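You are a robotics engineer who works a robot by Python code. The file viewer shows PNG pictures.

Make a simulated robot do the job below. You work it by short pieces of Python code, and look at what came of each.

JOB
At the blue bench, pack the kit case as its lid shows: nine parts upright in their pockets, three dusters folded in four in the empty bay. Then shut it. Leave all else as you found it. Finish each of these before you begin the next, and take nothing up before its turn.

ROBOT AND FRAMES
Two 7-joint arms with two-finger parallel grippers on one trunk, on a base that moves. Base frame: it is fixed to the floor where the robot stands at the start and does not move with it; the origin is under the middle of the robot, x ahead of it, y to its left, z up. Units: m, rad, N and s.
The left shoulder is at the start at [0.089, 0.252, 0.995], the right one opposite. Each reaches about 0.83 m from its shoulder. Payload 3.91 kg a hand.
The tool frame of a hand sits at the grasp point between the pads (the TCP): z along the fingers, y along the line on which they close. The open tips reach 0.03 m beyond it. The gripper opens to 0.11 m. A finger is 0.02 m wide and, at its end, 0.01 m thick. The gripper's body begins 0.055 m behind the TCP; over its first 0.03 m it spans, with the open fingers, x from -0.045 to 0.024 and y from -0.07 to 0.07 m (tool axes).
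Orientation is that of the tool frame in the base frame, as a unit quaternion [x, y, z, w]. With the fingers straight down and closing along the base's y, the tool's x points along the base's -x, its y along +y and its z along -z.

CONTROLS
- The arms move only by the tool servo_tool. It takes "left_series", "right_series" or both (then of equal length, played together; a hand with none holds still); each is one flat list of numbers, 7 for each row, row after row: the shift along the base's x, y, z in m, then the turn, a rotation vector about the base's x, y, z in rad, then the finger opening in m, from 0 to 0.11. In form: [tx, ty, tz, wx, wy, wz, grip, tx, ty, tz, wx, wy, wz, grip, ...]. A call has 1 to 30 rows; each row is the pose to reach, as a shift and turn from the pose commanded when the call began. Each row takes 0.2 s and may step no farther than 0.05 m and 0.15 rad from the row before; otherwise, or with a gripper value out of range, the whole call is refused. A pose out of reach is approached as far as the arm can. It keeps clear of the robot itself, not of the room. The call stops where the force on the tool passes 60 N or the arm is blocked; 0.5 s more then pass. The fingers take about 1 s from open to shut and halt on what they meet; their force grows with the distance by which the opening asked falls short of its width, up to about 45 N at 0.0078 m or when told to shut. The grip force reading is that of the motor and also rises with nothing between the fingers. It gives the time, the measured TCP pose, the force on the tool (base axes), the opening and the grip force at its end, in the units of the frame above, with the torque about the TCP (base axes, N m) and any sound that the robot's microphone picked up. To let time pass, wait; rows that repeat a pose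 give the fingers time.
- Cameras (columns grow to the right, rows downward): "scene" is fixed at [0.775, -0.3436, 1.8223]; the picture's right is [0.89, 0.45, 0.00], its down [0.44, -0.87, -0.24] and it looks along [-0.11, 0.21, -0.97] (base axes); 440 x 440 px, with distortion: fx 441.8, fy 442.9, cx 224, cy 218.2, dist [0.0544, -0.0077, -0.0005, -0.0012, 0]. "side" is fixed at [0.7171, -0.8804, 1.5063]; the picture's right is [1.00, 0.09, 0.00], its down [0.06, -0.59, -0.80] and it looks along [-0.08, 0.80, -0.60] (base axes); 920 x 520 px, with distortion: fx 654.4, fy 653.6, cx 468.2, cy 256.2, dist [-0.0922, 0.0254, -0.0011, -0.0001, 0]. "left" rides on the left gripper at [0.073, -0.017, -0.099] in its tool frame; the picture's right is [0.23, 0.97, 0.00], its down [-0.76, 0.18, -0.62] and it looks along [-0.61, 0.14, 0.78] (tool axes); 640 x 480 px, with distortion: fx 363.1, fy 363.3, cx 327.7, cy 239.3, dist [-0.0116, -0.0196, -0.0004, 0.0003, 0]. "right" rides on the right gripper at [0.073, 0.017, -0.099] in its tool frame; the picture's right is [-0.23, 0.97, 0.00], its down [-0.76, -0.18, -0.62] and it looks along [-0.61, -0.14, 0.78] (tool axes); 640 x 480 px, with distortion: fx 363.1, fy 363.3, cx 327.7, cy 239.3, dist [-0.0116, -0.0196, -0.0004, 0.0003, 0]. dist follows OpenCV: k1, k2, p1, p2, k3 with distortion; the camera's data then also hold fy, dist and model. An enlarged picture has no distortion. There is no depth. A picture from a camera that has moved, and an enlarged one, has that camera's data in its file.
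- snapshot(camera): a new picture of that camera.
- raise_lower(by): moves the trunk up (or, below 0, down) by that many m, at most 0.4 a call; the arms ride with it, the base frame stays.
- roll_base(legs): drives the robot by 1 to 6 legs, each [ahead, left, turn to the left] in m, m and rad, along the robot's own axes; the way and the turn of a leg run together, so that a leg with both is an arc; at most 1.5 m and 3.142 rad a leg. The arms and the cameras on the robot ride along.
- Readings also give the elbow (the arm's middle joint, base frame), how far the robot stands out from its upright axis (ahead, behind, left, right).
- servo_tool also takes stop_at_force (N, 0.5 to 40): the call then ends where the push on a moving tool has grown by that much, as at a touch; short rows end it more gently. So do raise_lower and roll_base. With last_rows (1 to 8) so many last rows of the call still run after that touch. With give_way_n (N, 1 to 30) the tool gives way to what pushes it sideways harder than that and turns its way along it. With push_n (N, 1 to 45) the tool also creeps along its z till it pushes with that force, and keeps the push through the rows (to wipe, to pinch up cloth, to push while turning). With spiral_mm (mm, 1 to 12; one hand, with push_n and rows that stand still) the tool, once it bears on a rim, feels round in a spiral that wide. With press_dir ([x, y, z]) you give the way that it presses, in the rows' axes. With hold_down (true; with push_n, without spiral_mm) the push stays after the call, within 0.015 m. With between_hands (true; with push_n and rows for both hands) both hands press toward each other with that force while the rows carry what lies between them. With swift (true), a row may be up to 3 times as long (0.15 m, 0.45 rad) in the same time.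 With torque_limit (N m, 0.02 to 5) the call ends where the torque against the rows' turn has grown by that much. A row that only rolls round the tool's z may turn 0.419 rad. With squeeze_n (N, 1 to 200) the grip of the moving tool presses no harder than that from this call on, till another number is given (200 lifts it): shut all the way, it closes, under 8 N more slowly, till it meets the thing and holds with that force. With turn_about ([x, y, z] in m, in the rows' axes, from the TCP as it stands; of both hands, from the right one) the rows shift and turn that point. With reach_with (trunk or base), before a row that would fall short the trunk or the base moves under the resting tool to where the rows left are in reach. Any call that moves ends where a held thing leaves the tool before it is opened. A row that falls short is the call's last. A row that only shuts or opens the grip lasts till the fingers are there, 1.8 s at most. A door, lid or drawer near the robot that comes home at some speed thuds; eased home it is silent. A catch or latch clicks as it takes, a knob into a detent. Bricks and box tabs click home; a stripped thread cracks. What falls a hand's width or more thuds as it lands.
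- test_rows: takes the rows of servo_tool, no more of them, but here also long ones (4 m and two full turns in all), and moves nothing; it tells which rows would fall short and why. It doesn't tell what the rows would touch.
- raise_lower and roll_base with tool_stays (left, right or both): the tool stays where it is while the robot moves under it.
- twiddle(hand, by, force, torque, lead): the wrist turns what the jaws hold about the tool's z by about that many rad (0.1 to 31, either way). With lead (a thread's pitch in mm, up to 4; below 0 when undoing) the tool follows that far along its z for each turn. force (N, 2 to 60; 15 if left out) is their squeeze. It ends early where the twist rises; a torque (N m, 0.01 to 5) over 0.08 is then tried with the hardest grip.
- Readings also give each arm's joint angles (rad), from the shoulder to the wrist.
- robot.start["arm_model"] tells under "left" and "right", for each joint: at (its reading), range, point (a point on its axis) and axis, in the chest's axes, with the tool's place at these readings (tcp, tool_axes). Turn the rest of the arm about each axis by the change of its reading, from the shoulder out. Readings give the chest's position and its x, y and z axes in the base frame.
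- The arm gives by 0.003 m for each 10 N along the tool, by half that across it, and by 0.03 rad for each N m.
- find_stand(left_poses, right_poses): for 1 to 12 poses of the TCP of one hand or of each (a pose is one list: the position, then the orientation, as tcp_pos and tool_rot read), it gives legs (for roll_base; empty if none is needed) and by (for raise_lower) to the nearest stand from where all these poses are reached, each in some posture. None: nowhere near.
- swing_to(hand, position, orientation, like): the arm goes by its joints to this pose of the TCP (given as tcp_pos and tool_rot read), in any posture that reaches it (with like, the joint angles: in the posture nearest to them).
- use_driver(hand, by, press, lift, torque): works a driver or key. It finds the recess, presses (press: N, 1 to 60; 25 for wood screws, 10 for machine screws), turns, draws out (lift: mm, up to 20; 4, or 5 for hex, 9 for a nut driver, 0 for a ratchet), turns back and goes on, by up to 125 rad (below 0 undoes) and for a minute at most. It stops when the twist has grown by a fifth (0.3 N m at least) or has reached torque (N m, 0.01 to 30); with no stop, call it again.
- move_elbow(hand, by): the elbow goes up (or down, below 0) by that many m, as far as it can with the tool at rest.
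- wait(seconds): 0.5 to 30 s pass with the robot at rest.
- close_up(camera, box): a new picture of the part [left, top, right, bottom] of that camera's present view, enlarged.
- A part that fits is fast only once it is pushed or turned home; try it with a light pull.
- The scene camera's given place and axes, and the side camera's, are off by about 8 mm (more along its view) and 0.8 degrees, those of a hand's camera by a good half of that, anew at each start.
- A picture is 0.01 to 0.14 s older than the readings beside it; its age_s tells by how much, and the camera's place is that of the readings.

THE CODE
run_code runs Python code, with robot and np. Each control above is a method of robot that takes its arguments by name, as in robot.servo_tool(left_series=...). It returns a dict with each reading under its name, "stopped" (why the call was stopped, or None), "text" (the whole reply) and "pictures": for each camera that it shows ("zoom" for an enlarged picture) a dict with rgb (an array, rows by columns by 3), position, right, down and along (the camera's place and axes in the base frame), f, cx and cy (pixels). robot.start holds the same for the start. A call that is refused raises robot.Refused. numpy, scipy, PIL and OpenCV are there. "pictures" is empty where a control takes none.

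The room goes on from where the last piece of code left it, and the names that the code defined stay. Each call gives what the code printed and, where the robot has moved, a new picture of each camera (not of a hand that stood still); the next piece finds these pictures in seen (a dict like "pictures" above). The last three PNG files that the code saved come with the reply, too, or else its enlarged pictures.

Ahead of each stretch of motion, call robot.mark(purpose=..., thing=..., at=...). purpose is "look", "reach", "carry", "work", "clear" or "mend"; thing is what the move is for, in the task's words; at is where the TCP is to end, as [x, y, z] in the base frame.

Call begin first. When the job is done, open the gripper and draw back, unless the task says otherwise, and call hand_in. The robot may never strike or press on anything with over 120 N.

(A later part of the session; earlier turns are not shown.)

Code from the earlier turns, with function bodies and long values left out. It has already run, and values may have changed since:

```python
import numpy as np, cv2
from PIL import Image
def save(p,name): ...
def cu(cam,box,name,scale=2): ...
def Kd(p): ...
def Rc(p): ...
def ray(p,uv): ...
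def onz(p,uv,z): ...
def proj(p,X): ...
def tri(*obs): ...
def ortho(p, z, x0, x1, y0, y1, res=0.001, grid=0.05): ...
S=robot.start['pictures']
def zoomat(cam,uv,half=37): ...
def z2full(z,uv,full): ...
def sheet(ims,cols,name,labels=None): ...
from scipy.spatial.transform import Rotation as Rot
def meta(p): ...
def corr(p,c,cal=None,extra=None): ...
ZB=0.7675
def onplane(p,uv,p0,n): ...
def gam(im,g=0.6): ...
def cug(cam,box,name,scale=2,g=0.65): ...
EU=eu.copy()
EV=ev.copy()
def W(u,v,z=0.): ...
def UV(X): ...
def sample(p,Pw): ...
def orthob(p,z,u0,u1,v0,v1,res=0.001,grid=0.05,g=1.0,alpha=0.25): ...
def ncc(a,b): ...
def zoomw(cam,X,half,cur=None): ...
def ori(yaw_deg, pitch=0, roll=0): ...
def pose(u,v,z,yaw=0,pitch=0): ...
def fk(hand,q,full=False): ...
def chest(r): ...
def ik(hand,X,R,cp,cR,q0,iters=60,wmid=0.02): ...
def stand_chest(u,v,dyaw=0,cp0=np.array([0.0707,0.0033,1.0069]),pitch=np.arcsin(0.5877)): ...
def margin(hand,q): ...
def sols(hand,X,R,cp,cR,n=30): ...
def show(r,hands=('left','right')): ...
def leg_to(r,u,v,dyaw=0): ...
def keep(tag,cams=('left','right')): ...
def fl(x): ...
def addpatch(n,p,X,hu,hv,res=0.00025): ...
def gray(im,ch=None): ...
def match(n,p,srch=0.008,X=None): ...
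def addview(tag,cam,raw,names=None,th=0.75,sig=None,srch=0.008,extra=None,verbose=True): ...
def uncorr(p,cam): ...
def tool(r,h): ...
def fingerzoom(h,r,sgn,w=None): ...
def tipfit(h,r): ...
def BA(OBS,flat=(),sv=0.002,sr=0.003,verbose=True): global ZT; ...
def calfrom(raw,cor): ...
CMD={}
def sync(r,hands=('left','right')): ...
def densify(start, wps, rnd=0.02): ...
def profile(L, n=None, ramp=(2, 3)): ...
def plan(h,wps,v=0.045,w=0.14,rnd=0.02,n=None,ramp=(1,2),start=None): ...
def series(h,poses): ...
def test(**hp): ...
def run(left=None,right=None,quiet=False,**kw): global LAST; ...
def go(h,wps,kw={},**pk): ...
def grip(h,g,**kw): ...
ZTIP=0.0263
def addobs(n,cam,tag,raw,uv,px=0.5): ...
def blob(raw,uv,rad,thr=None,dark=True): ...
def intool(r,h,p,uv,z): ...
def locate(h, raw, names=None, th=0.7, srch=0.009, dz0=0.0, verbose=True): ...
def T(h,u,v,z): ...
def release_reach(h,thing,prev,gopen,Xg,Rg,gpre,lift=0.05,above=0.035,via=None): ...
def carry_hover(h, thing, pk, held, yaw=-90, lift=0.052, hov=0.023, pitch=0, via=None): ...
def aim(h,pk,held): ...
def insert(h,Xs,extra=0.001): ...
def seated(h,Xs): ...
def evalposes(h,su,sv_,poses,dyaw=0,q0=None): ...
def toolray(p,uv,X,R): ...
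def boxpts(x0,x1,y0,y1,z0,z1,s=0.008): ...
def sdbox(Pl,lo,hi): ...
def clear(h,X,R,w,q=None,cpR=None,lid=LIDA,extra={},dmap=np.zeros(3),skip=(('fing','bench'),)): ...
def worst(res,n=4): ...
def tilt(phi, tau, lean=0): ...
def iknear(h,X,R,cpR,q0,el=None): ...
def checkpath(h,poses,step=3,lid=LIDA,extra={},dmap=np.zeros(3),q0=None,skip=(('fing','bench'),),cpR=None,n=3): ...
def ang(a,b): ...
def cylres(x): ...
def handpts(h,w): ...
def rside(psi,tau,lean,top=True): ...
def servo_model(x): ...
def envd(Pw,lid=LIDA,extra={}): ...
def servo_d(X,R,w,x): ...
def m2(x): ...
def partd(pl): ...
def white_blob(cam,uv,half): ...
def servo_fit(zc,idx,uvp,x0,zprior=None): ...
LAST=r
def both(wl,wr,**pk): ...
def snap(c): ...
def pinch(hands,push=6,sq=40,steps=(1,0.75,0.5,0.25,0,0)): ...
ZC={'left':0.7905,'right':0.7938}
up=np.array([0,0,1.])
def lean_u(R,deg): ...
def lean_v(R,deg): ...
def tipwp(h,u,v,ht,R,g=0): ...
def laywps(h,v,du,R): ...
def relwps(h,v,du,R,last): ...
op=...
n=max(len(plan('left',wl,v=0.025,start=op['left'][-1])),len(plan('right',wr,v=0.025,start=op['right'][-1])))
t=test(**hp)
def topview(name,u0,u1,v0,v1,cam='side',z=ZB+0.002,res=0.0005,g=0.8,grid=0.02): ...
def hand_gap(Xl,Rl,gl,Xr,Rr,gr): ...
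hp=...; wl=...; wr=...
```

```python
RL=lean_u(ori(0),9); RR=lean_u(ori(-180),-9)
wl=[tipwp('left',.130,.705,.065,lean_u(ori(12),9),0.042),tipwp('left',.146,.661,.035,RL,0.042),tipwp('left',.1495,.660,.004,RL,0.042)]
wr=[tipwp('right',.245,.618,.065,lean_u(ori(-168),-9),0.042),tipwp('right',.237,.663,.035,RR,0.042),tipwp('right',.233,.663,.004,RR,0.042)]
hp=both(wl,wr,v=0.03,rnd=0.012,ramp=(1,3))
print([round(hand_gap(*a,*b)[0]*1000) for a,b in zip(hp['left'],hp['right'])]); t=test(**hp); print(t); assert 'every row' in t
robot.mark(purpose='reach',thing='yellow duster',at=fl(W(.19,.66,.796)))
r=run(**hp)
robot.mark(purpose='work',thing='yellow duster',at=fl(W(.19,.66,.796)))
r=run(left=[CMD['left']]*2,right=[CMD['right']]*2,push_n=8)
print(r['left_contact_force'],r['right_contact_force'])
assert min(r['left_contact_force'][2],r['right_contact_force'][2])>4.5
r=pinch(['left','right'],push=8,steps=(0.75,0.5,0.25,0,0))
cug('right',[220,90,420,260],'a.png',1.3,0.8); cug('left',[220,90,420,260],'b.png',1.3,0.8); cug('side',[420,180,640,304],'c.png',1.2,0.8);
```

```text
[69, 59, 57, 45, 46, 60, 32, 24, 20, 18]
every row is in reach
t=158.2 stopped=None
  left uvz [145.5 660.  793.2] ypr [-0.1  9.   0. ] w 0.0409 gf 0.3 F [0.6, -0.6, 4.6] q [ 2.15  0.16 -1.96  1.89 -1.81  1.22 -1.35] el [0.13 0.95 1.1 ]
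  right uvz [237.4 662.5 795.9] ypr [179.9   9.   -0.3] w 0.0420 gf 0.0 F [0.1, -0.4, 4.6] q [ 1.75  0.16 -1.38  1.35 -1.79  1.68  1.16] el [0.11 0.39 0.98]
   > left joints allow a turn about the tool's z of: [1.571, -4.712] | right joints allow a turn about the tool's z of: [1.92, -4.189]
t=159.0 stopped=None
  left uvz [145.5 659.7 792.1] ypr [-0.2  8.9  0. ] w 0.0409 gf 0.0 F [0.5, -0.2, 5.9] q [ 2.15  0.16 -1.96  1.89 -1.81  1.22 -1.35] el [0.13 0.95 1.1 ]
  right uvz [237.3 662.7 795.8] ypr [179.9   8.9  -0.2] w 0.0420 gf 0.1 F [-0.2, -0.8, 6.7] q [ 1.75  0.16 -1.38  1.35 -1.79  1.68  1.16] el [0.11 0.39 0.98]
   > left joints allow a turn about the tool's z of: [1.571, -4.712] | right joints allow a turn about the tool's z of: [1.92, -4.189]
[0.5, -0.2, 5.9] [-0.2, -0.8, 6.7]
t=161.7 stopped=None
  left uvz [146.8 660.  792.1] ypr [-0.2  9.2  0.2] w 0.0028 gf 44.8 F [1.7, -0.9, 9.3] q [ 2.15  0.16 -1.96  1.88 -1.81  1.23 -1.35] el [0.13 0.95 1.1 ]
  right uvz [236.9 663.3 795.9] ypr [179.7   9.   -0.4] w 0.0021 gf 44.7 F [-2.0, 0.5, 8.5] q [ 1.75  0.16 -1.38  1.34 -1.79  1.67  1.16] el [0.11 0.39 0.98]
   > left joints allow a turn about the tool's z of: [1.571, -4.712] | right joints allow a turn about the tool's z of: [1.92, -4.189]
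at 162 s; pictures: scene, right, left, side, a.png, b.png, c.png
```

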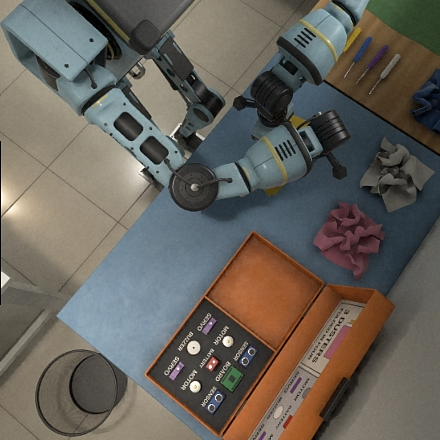

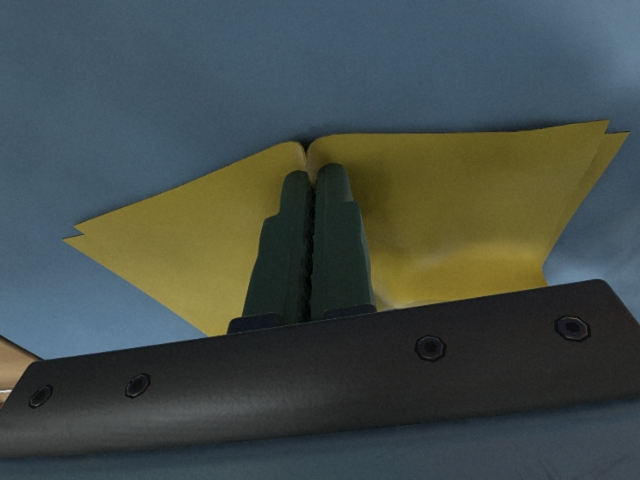

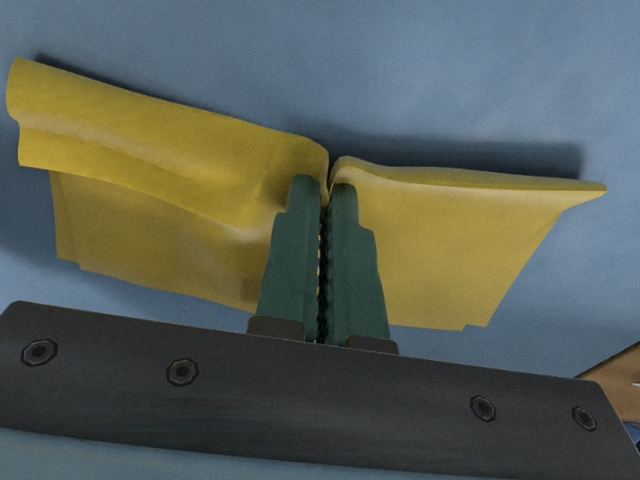

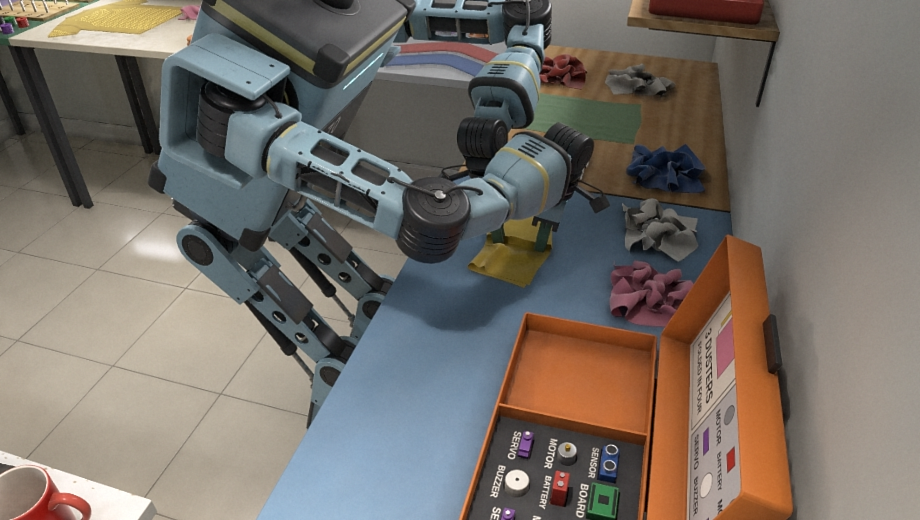

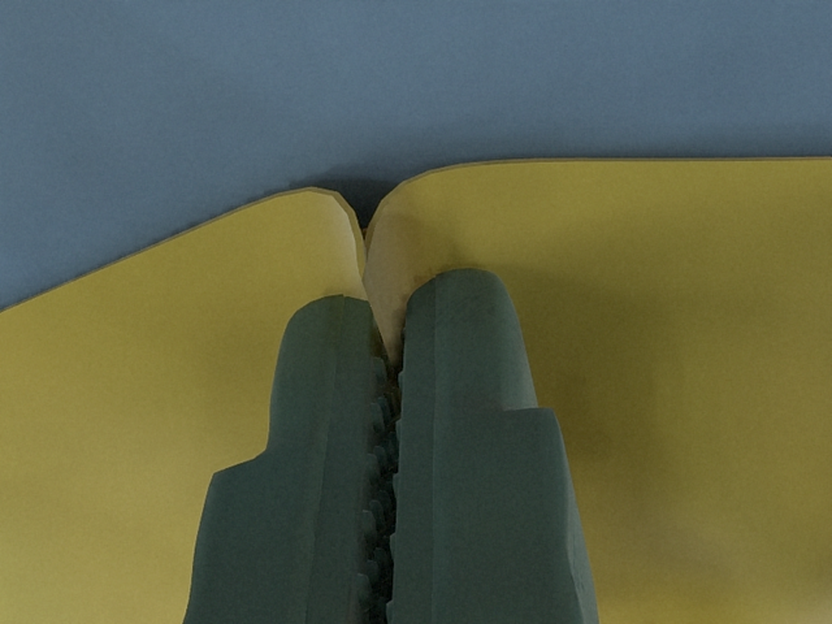

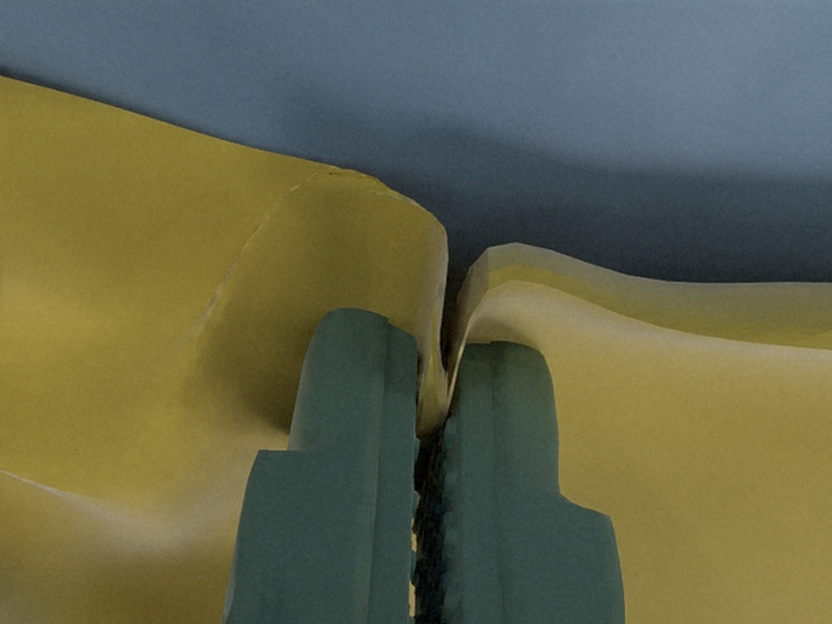

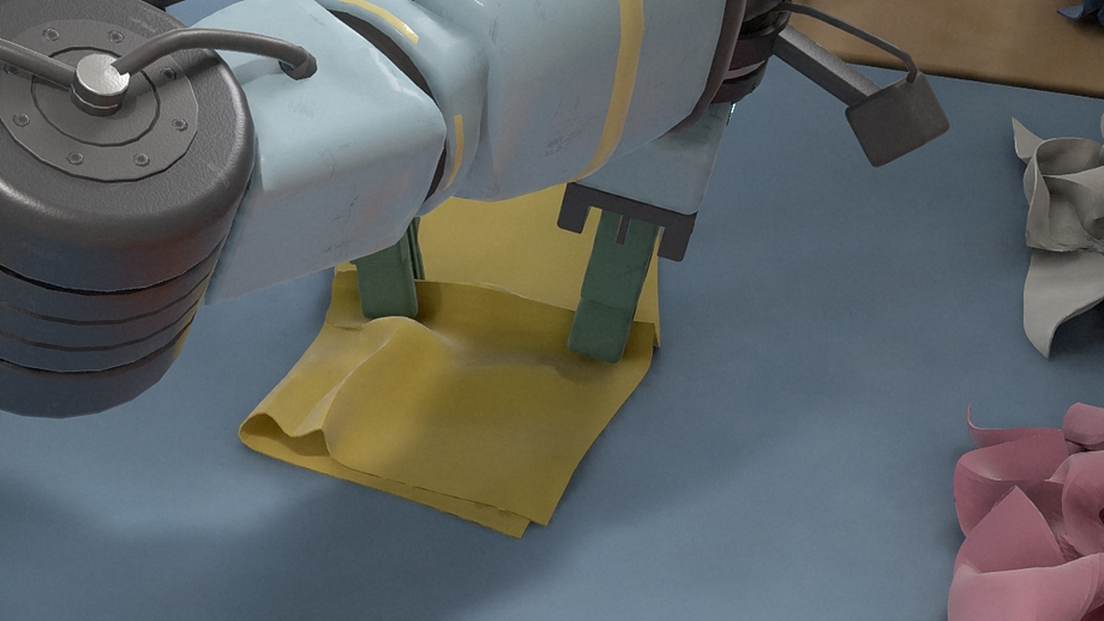

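```python
XL=CMD['left'][0].copy(); XR=CMD['right'][0].copy()
robot.mark(purpose='carry',thing='yellow duster',at=fl(W(.35,.34,.80)))
hp=both([(XL+0.15*up,RL,0)],[(XR+0.15*up+0.001*EU,RR,0)],v=0.022,ramp=(3,4))
t=test(**hp); print(t); assert 'every row' in t
r=run(**hp)
cug('side',[420,150,660,304],'c.png',1.2,0.8);
```

```text
every row is in reach
t=164.1 stopped=None
  left uvz [146.7 660.8 939.4] ypr [-0.1  8.9 -0. ] w 0.0028 gf 45.1 F [3.1, -1.1, -0.6] q [ 2.38  0.22 -1.72  1.94 -1.5   1.41 -1.44] el [0.12 0.97 1.17]
  right uvz [237.4 661.8 942.4] ypr [-179.6    9.3   -0.2] w 0.0018 gf 45.1 F [-3.5, 0.4, -0.5] q [ 2.09  0.18 -1.42  1.4  -1.46  1.77  1.23] el [0.13 0.39 1.09]
   > left joints allow a turn about the tool's z of: [1.571, -4.712] | right joints allow a turn about the tool's z of: [1.745, -4.189]
at 165 s; pictures: scene, right, left, side, c.png
```

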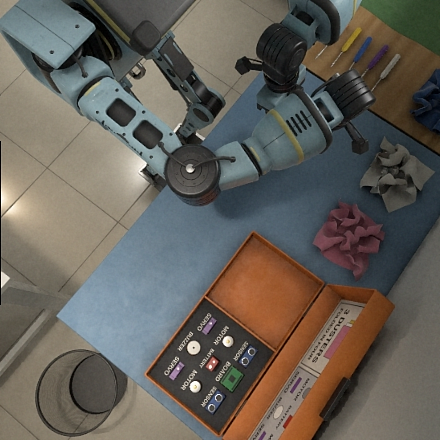

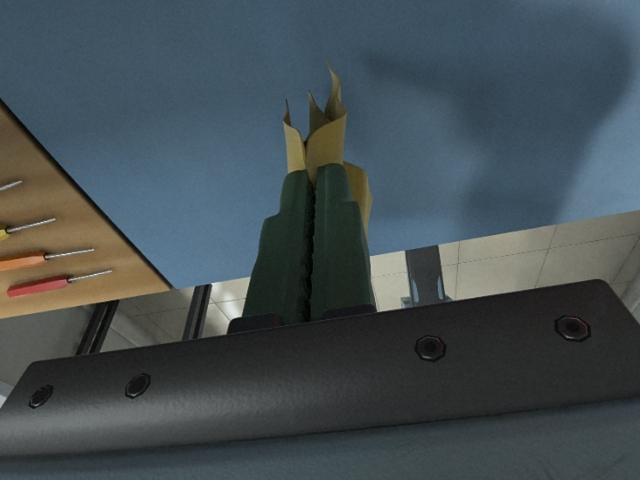

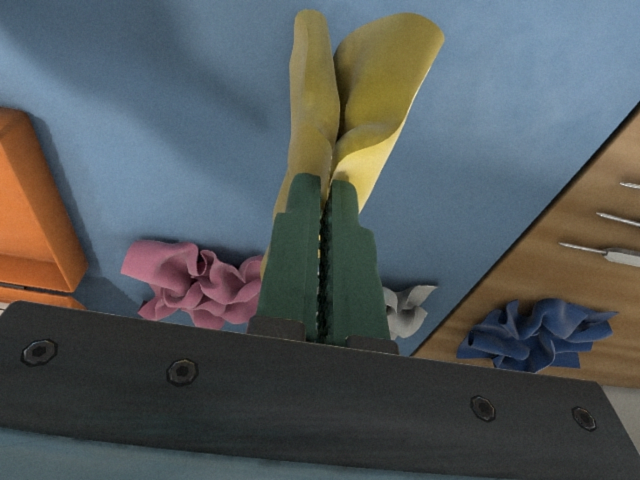

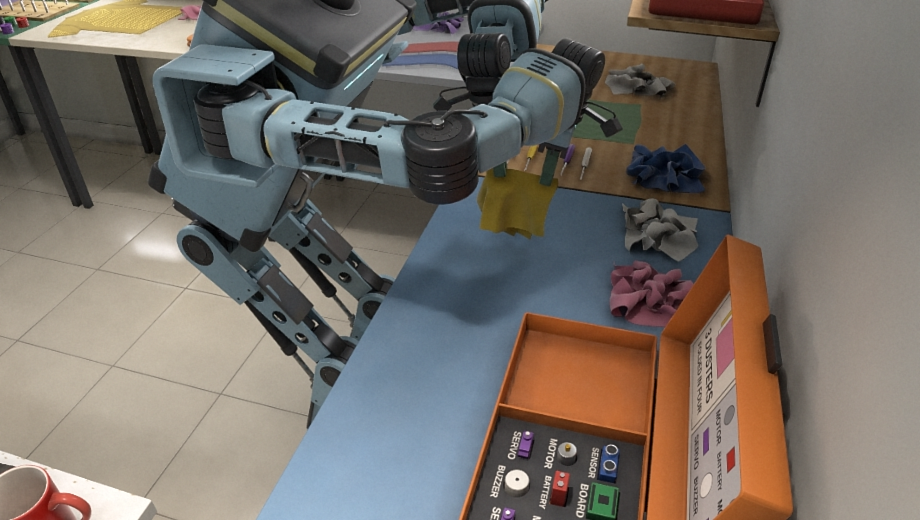

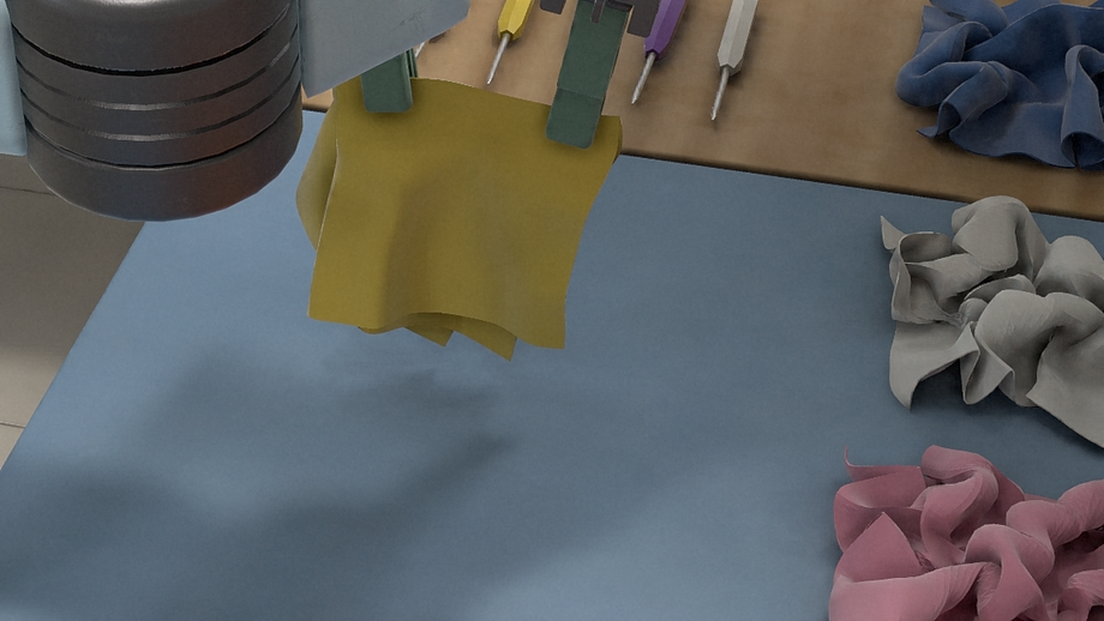

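```python
zr=cug('right',[240,40,400,240],'a.png',1.8,0.6); zl=cug('left',[240,0,470,220],'b.png',1.5,0.8); zs_=cug('side',[460,155,590,250],'c.png',1.2,0.7)
```

```text
at 166 s; pictures: a.png, b.png, c.png
```

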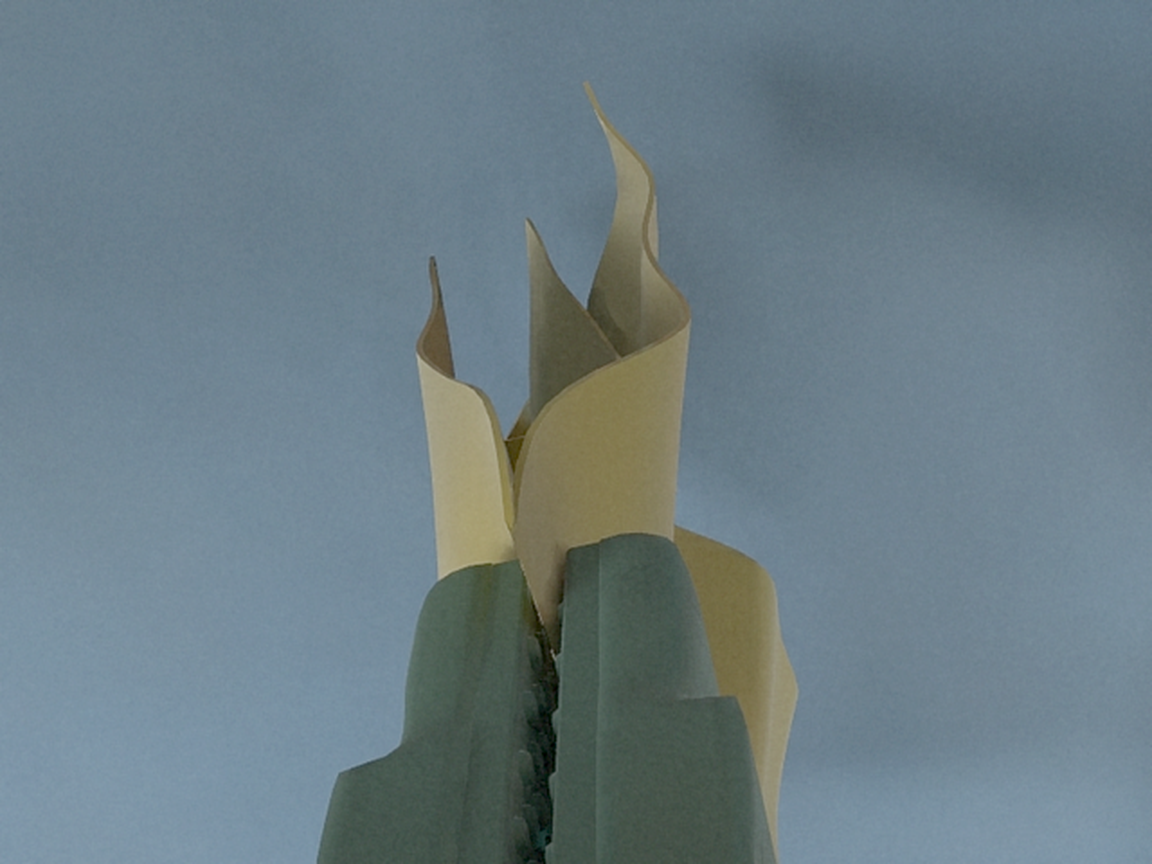

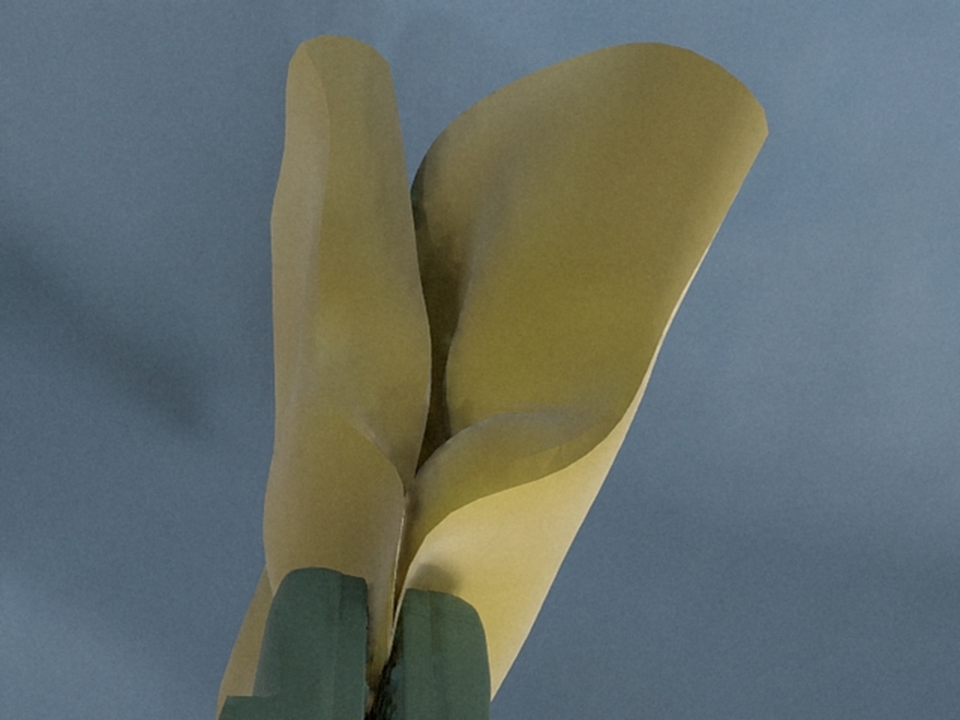

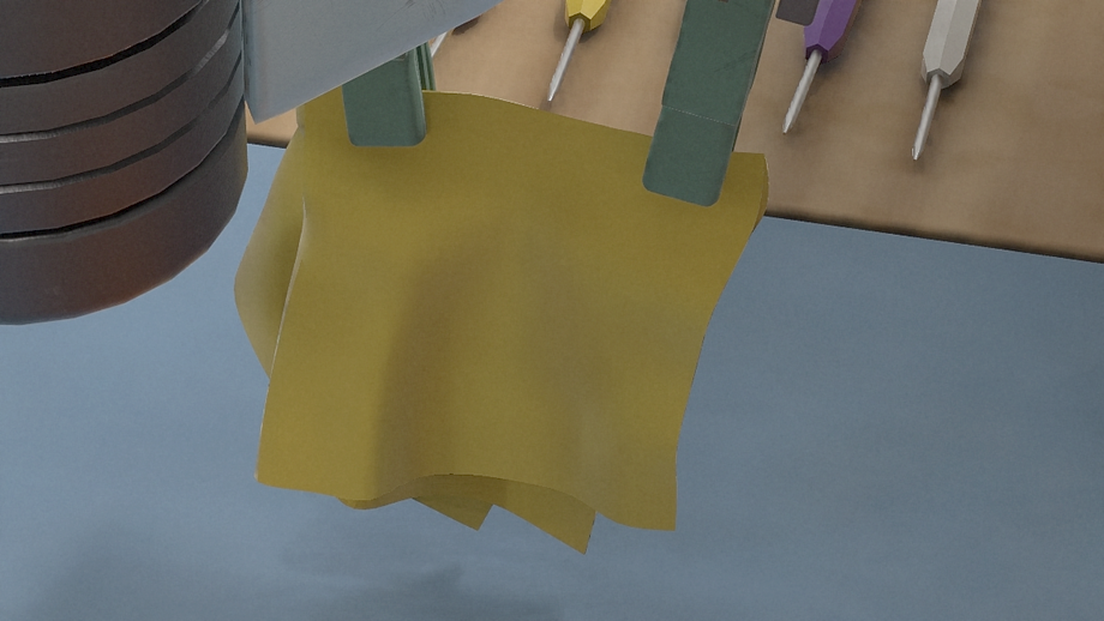

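```python
import time; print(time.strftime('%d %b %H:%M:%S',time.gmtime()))
robot.mark(purpose='mend',thing='yellow duster',at=fl(W(.19,.70,.80)))
def lay2(h,u,dv,R):
    return [tipwp(h,u,.585+dv,.148,R),tipwp(h,u,.597+dv,.115,R),tipwp(h,u,.655+dv,.055,lean_v(R,-14)),tipwp(h,u,.715+dv,.012,lean_v(R,-28))]
hp=both(lay2('left',.1512,0,RL),lay2('right',.2328,0.002,RR),v=0.03,rnd=0.015,ramp=(2,3))
t=test(**hp); print(t); assert 'every row' in t
r=run(**hp)
cug('side',[420,170,660,304],'c.png',1.2,0.8);
```

```text
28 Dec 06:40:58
right hand would fall short: row 11, 12 (row 11: the arm would meet the robot's body; short by 0.006 m and 0.017 rad; no clear posture reaches the last pose from here; it does with the base 0.0 m ahead and 0.1 to the left; with reach_with the robot looks for a place from which the rows are in reach)
Traceback (most recent call last):
  File "code106", line 7, in <module>
    t=test(**hp); print(t); assert 'every row' in t
                                   ^^^^^^^^^^^^^^^^
AssertionError
at 166 s; pictures: scene, side
```

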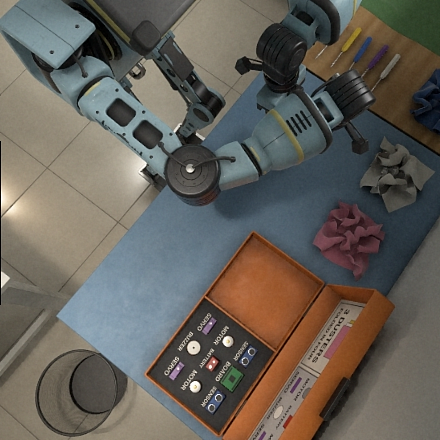

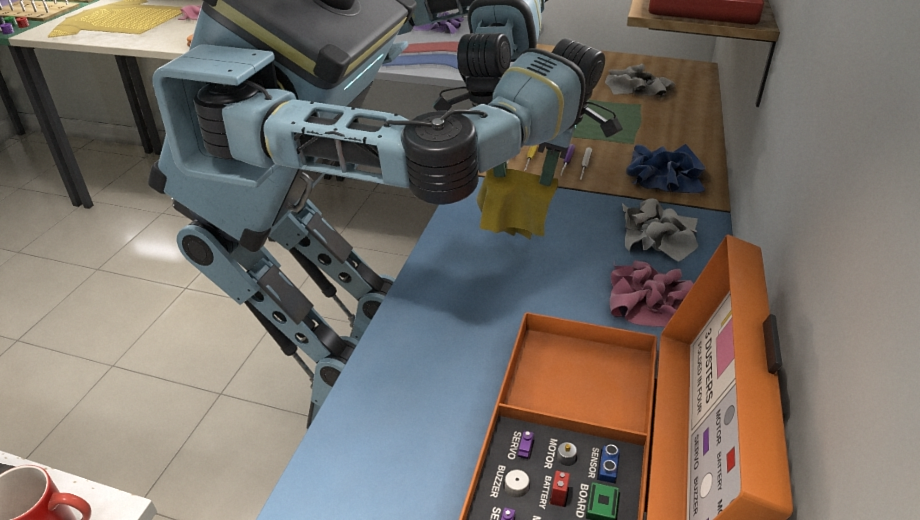

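```python
import inspect
from PIL import Image
for c in ['side','scene','left','right']:
    p=robot.snapshot(camera=c)['pictures'][c]
    Image.fromarray(p['rgb']).save(f'/tmp/now_{c}.png')
print(CMD)
```

```text
{'left': [array([0.6698, 0.1408, 0.9421]), Rotation.from_matrix(array([[-0.9719,  0.1779,  0.1539],
                            [ 0.1758,  0.984 , -0.0278],
                            [-0.1564,  0.    , -0.9877]])), 0.0], 'right': [array([0.7601, 0.1278, 0.9459]), Rotation.from_matrix(array([[ 0.9719, -0.1779, -0.1539],
                            [-0.1758, -0.984 ,  0.0278],
                            [-0.1564, -0.    , -0.9877]])), 0.0]}
at 166 s; pictures: now_scene.png, now_left.png, now_right.png
```

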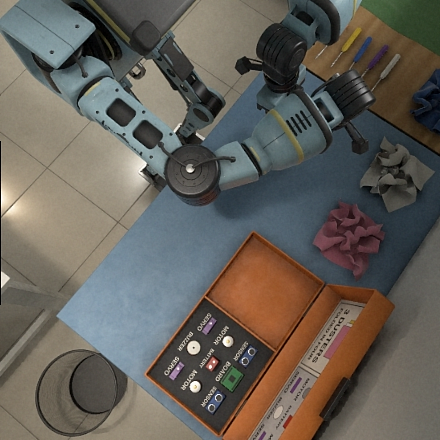

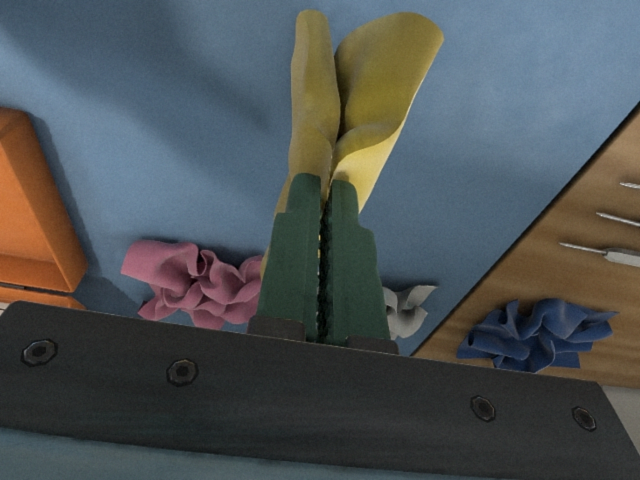

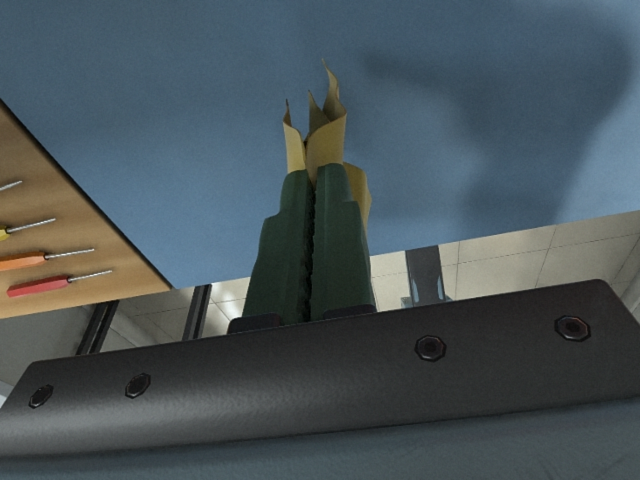

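```python
S['side']=robot.snapshot(camera='side')['pictures']['side']
S['scene']=robot.snapshot(camera='scene')['pictures']['scene']
Image.fromarray(gam(S['side']['rgb'],0.8)).save('/tmp/a_side.png')
p=corr(S['side'],'side'); print(proj(p,[W(.19,.66,.85),W(.19,.66,.77)]))
q=proj(p,[W(.19,.66,.85)])[0]
z=cug('side',[q[0]-70,q[1]-60,q[0]+70,q[1]+60],'/tmp/b_zoom.png',1)
print(z['rgb'].shape)
print(LAST['text'])
```

```text
[[521.0011 208.0372]
 [519.12   243.4133]]
(518, 920, 3)
clock: 164.1
left_tcp_pos: [0.6699, 0.1416, 0.9394]
left_tool_rot: [0.09, 0.993, -0.007, 0.077]
left_contact_force: [3.1, -1.1, -0.6]
left_wrist_torque: [0.02, -0.04, 0.0]
left_gripper_width: 0.0028
left_finger_force: 45.1
left_joint angles: [2.381, 0.223, -1.724, 1.941, -1.504, 1.41, -1.438]
left_elbow: [0.698, 0.446, 1.1749]
right_tcp_pos: [0.7593, 0.1265, 0.9424]
right_tool_rot: [0.993, -0.086, -0.081, -0.009]
right_contact_force: [-3.5, 0.4, -0.5]
right_wrist_torque: [0.06, 0.03, -0.01]
right_gripper_width: 0.0018
right_finger_force: 45.1
right_joint angles: [2.086, 0.178, -1.421, 1.395, -1.459, 1.766, 1.23]
right_elbow: [0.607, -0.1252, 1.088]
left joints allow a turn about the tool's z of: [1.571, -4.712]
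right joints allow a turn about the tool's z of: [1.745, -4.189]
trunk travel left (down, up): [-0.353, 0.161]
robot x, y, heading: [0.2563, 0.2232, -0.183]
stands out: [0.63, 0.3, 0.36, 0.35]
chest position: [0.3138, 0.2149, 1.0996]
chest axes: [[0.8474, -0.1546, -0.5079], [0.1795, 0.9837, 0.0], [0.4996, -0.0912, 0.8614]]
at 166 s; pictures: a_side.png, b_zoom.png
```

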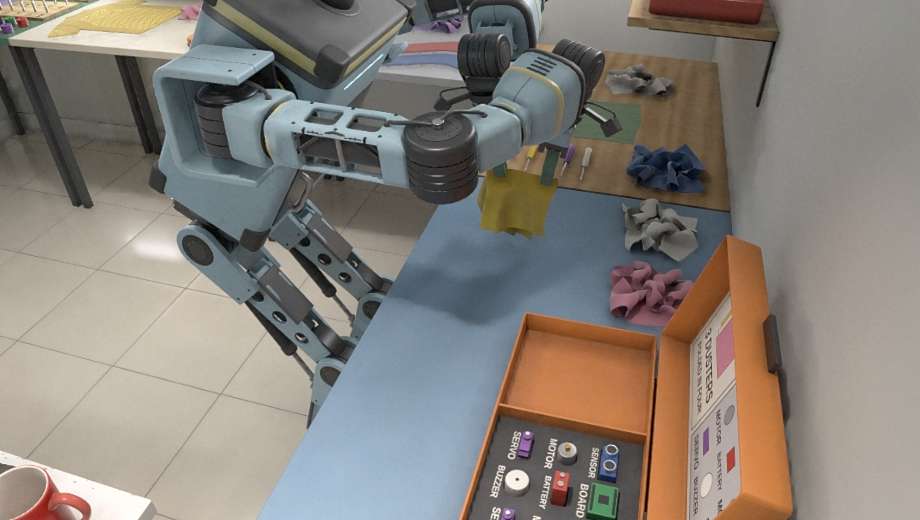

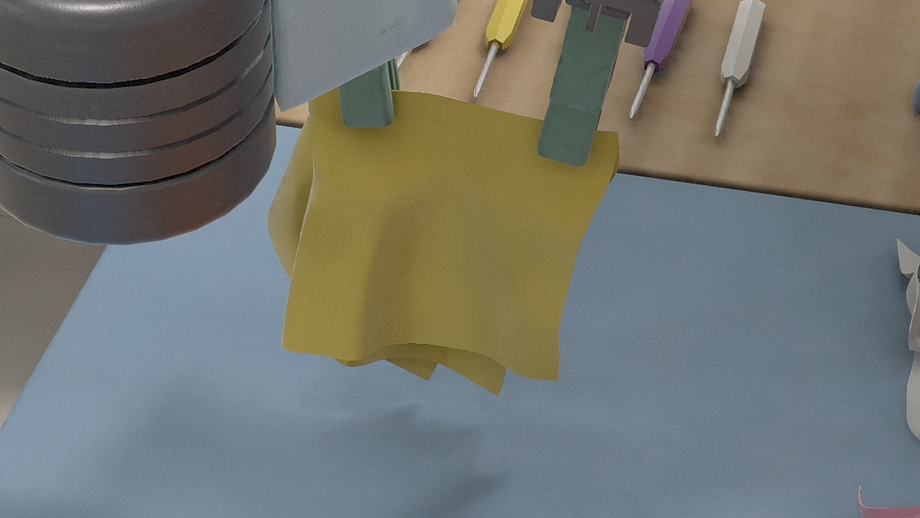

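```python
def lay2b(h,u,dv,R):
    return [tipwp(h,u,.550+dv,.148,R),tipwp(h,u,.560+dv,.115,R),tipwp(h,u,.618+dv,.055,lean_v(R,-7)),tipwp(h,u,.678+dv,.012,lean_v(R,-14))]
pp=both(lay2b('left',.1512,.002,RL),lay2b('right',.2328,.002,RR),v=0.03,w=0.1)
t=test(**pp); print(t,len(pp['left']))
```

```text
every row is in reach 12
at 166 s; pictures: scene, side
```

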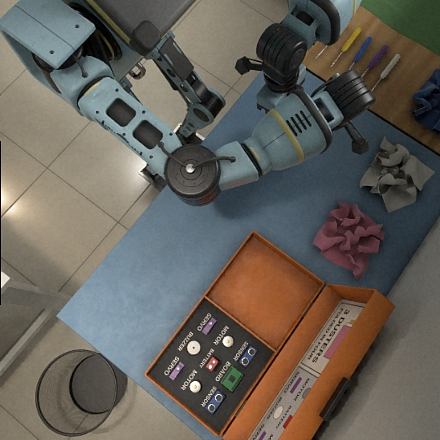

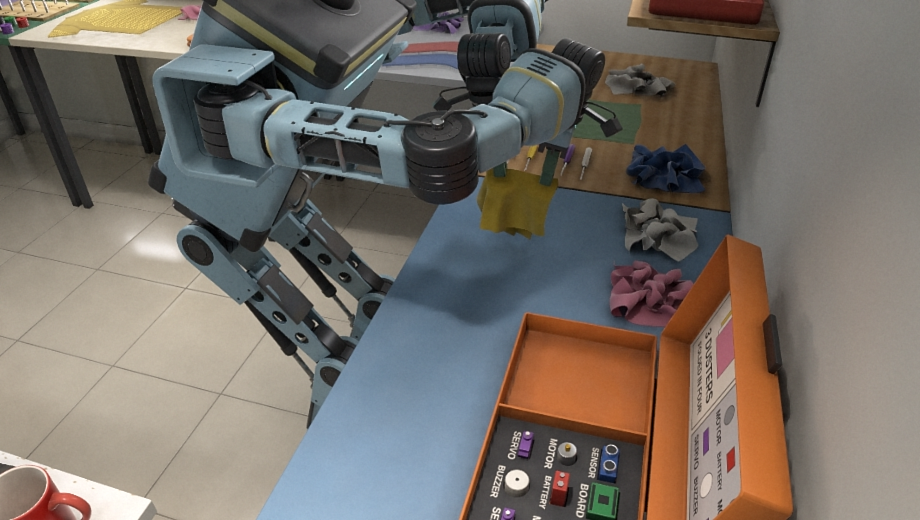

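```python
robot.mark(purpose='mend',thing='yellow duster',at=fl(pp['right'][-1][0]))
r=run(**pp)
S['side']=robot.snapshot(camera='side')['pictures']['side']
p=corr(S['side'],'side'); q=proj(p,[W(.19,.62,.79)])[0]
z=cug('side',[q[0]-70,q[1]-50,q[0]+70,q[1]+40],'/tmp/b_zoom.png',1)
```

```text
t=168.6 stopped=None
  left uvz [146.8 687.  798.1] ypr [  2.    8.5 -14. ] w 0.0028 gf 44.9 F [1.9, -1.6, 0.5] q [ 2.14  0.39 -1.95  2.05 -1.92  1.01 -1.35] el [0.12 1.02 1.09]
  right uvz [236.1 685.5 800.4] ypr [177.7   8.8  14.4] w 0.0018 gf 44.7 F [-2.8, 0.7, 0.4] q [ 1.92 -0.04 -1.62  1.14 -1.67  1.74  1.21] el [0.13 0.46 1.02]
   > left joints allow a turn about the tool's z of: [2.094, -5.061] | right joints allow a turn about the tool's z of: [1.745, -4.189]
at 169 s; pictures: scene, right, left, side, b_zoom.png
```

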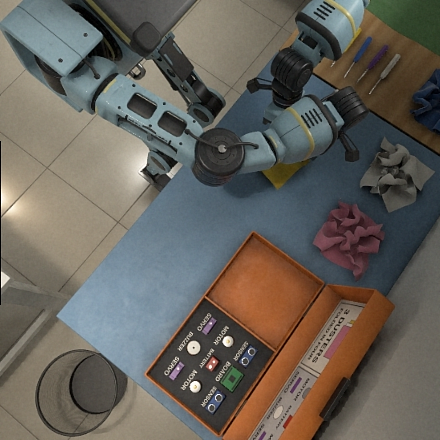

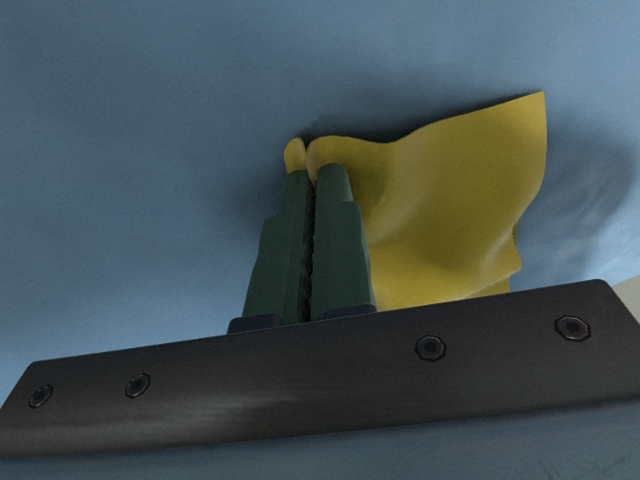

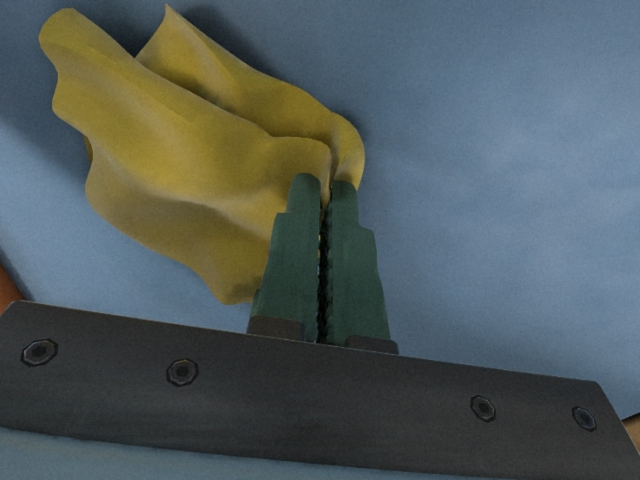

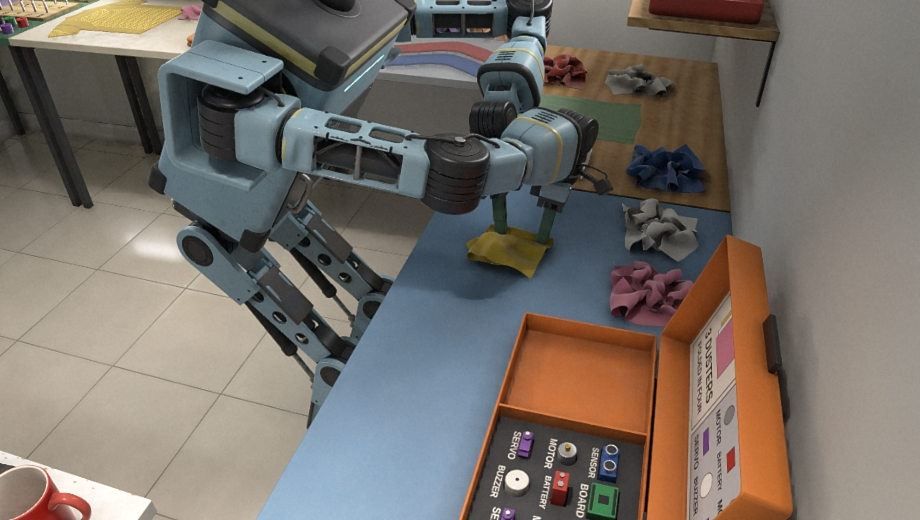

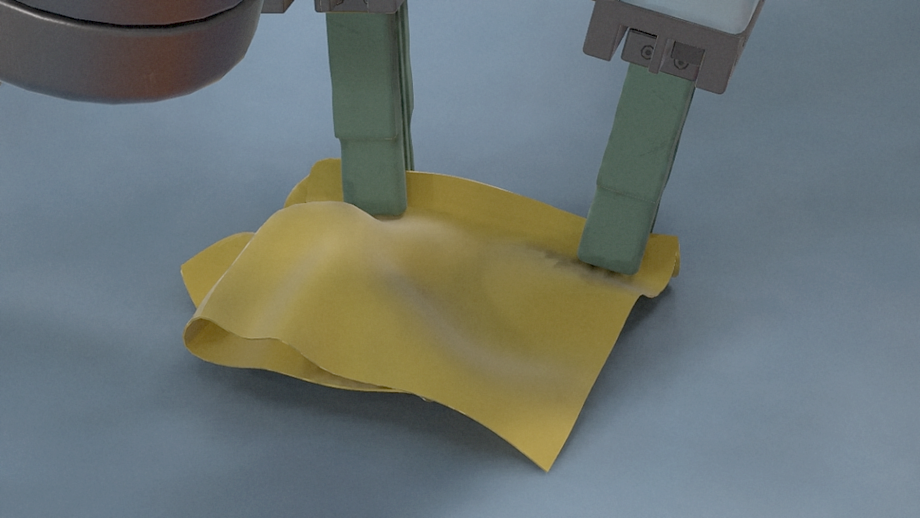

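```python
zs=corr(z,'side'); pr=corr(robot.snapshot(camera='right')['pictures']['right'],'right')
print(UV(onz(zs,(548,471),ZB+.003))*1000, UV(onz(pr,(544,92),ZB+.003))*1000)
try:
    X=tri([(zs,(548,471)),(pr,(544,92))]); print(X)
except Exception as e: print(e)
```

```text
[232.2063 559.9378 770.5   ] [235.8771 578.4663 770.5   ]
tuple indices must be integers or slices, not str
at 169 s; pictures: none, as the robot has not moved
```

```python
X,e=tri((zs,(548,471)),(pr,(544,92))); print(UV(X)*1000,e)
sc=snap('scene'); q=proj(sc,[X])[0]; print(q)
zc=corr(cug('scene',[q[0]-35,q[1]-50,q[0]+35,q[1]+20],'/tmp/c_zoom.png',1.5),'scene')
print(zc['rgb'].shape, proj(zc,[X])*1.5)
```

```text
[230.1042 570.7869 761.9319] [0.0005, 0.0005]
[278.3093 188.1212]
(440, 440, 3) [[330.1089 470.9857]]
at 169 s; pictures: c_zoom.png
```

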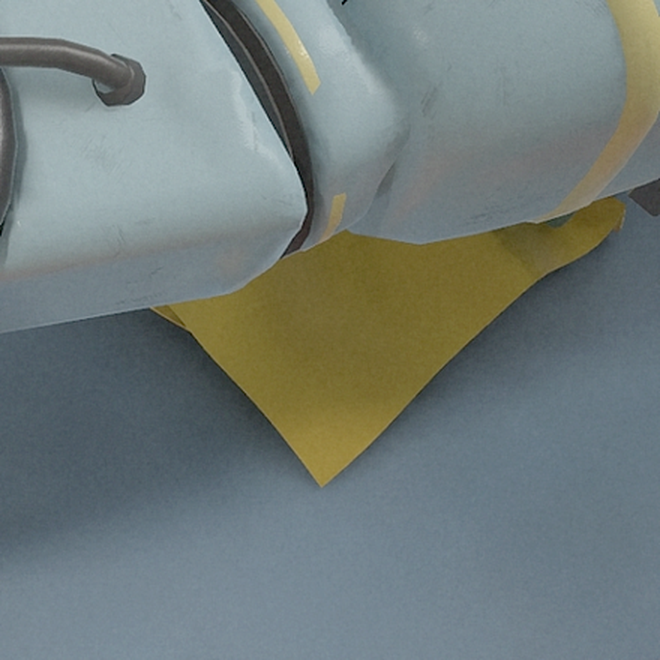

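```python
X,e=tri((zs,(548,471)),(zc,(321/1.5,487/1.5))); print(UV(X)*1000,e)
print(UV(onz(zc,(321/1.5,487/1.5),ZB+.002))*1000)
# fingertips seen in the side zoom versus told
for h in('left','right'):
    Xt,Rt=tool(LAST,h); print(h,UV(Xt+Rt.apply([0,0,ZTIP]))*1000, proj(zs,[Xt+Rt.apply([0,0,ZTIP])]))
```

```text
[231.4492 563.7688 767.3637] [0.0002, 0.0002]
[231.5036 563.0249 769.5   ]
left [150.7931 680.7647 772.8696] [[382.1423 207.6028]]
right [231.9345 679.094  775.2251] [[618.6851 241.9448]]
at 169 s; pictures: none, as the robot has not moved
```

```python
R0=ori(0); R180=ori(-180)
XL,RLn,_=CMD['left']; XR,RRn,_=CMD['right']
pre=dict(left=[[XL,RLn,0.018]]*1,right=[[XR,RRn,0.018]]*1)
stL=[XL,RLn,0.018]; stR=[XR,RRn,0.018]
wl=[tipwp('left',.151,.685,.060,lean_u(R0,9),0.02),tipwp('left',.160,.66,.062,lean_u(R0,7),0.026),tipwp('left',.222,.594,.045,R0,0.032),tipwp('left',.223,.593,.028,R0,0.032)]
wr=[tipwp('right',.235,.683,.060,lean_u(R180,-9),0.02),tipwp('right',.245,.56,.085,lean_u(R180,-5),0.028),tipwp('right',.225,.41,.090,R180,0.032)]
pr_=plan('right',wr,start=stR,v=0.04); n=len(pr_)
pl_=plan('left',wl,start=stL,n=n+2,v=0.04)
pl=pre['left']+pl_; prr=pre['right']+pr_+[pr_[-1]]*2
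print(len(pl),[round(hand_gap(*a,*b)[0],3) for a,b in zip(pl,prr)])
print(test(left=pl,right=prr))
```

```text
13 [np.float64(0.016), np.float64(0.018), np.float64(0.022), np.float64(0.025), np.float64(0.042), np.float64(0.039), np.float64(0.04), np.float64(0.033), np.float64(0.053), np.float64(0.071), np.float64(0.076), np.float64(0.07), np.float64(0.071)]
every row is in reach
at 169 s; pictures: scene, side
```

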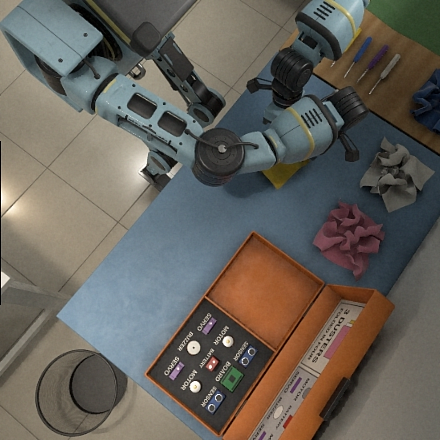

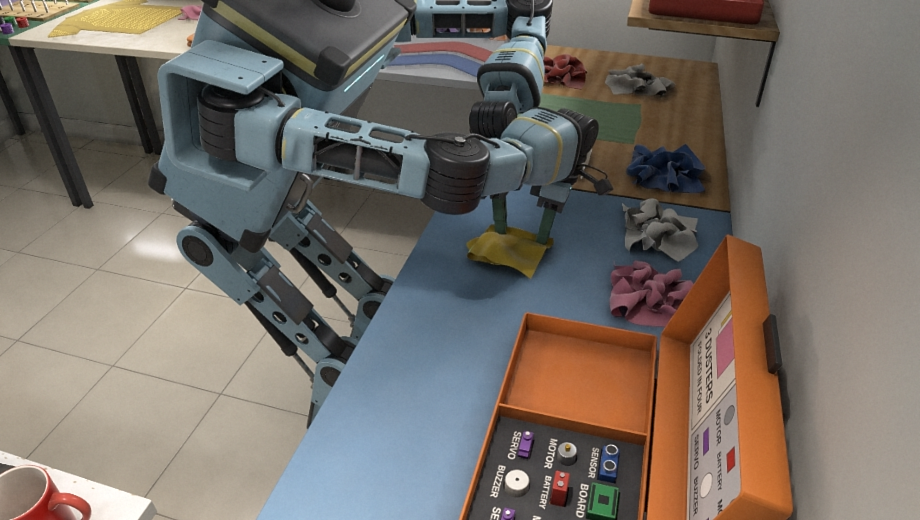

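```python
robot.mark(purpose='mend',thing='yellow duster',at=fl(pl[-1][0]))
r=run(left=pl,right=prr)
def zoomat(u,v,z=0.78,cam='side',hw=70,hh=45,name='/tmp/b_zoom.png',sc=1,g=0.65):
    S[cam]=robot.snapshot(camera=cam)['pictures'][cam]
    q=proj(corr(S[cam],cam),[W(u,v,z)])[0]; H,Wd=S[cam]['rgb'].shape[:2]
    return corr(cug(cam,fl([max(q[0]-hw,0),max(q[1]-hh,0),min(q[0]+hw,Wd),min(q[1]+hh,H)]),name,sc,g),cam)
zs=zoomat(.2,.62)
```

```text
t=172.0 stopped=None
  left uvz [221.9 593.7 814.7] ypr [ 0.  -0.2  0.1] w 0.0318 gf 0.1 F [-0.1, -0.2, -0.3] q [ 2.11 -0.04 -1.84  1.33 -1.5   1.31 -1.78] el [0.13 0.88 1.08]
  right uvz [225.7 408.5 879.8] ypr [-180.     0.2    0.2] w 0.0318 gf 0.1 F [-0.4, -0.3, -0.8] q [ 1.95  0.9  -1.43  1.88 -1.66  1.62  0.96] el [0.03 0.17 1.06]
   > left joints allow a turn about the tool's z of: [1.222, -4.887] | right joints allow a turn about the tool's z of: [1.92, -3.84]
at 172 s; pictures: scene, right, left, side, b_zoom.png
```

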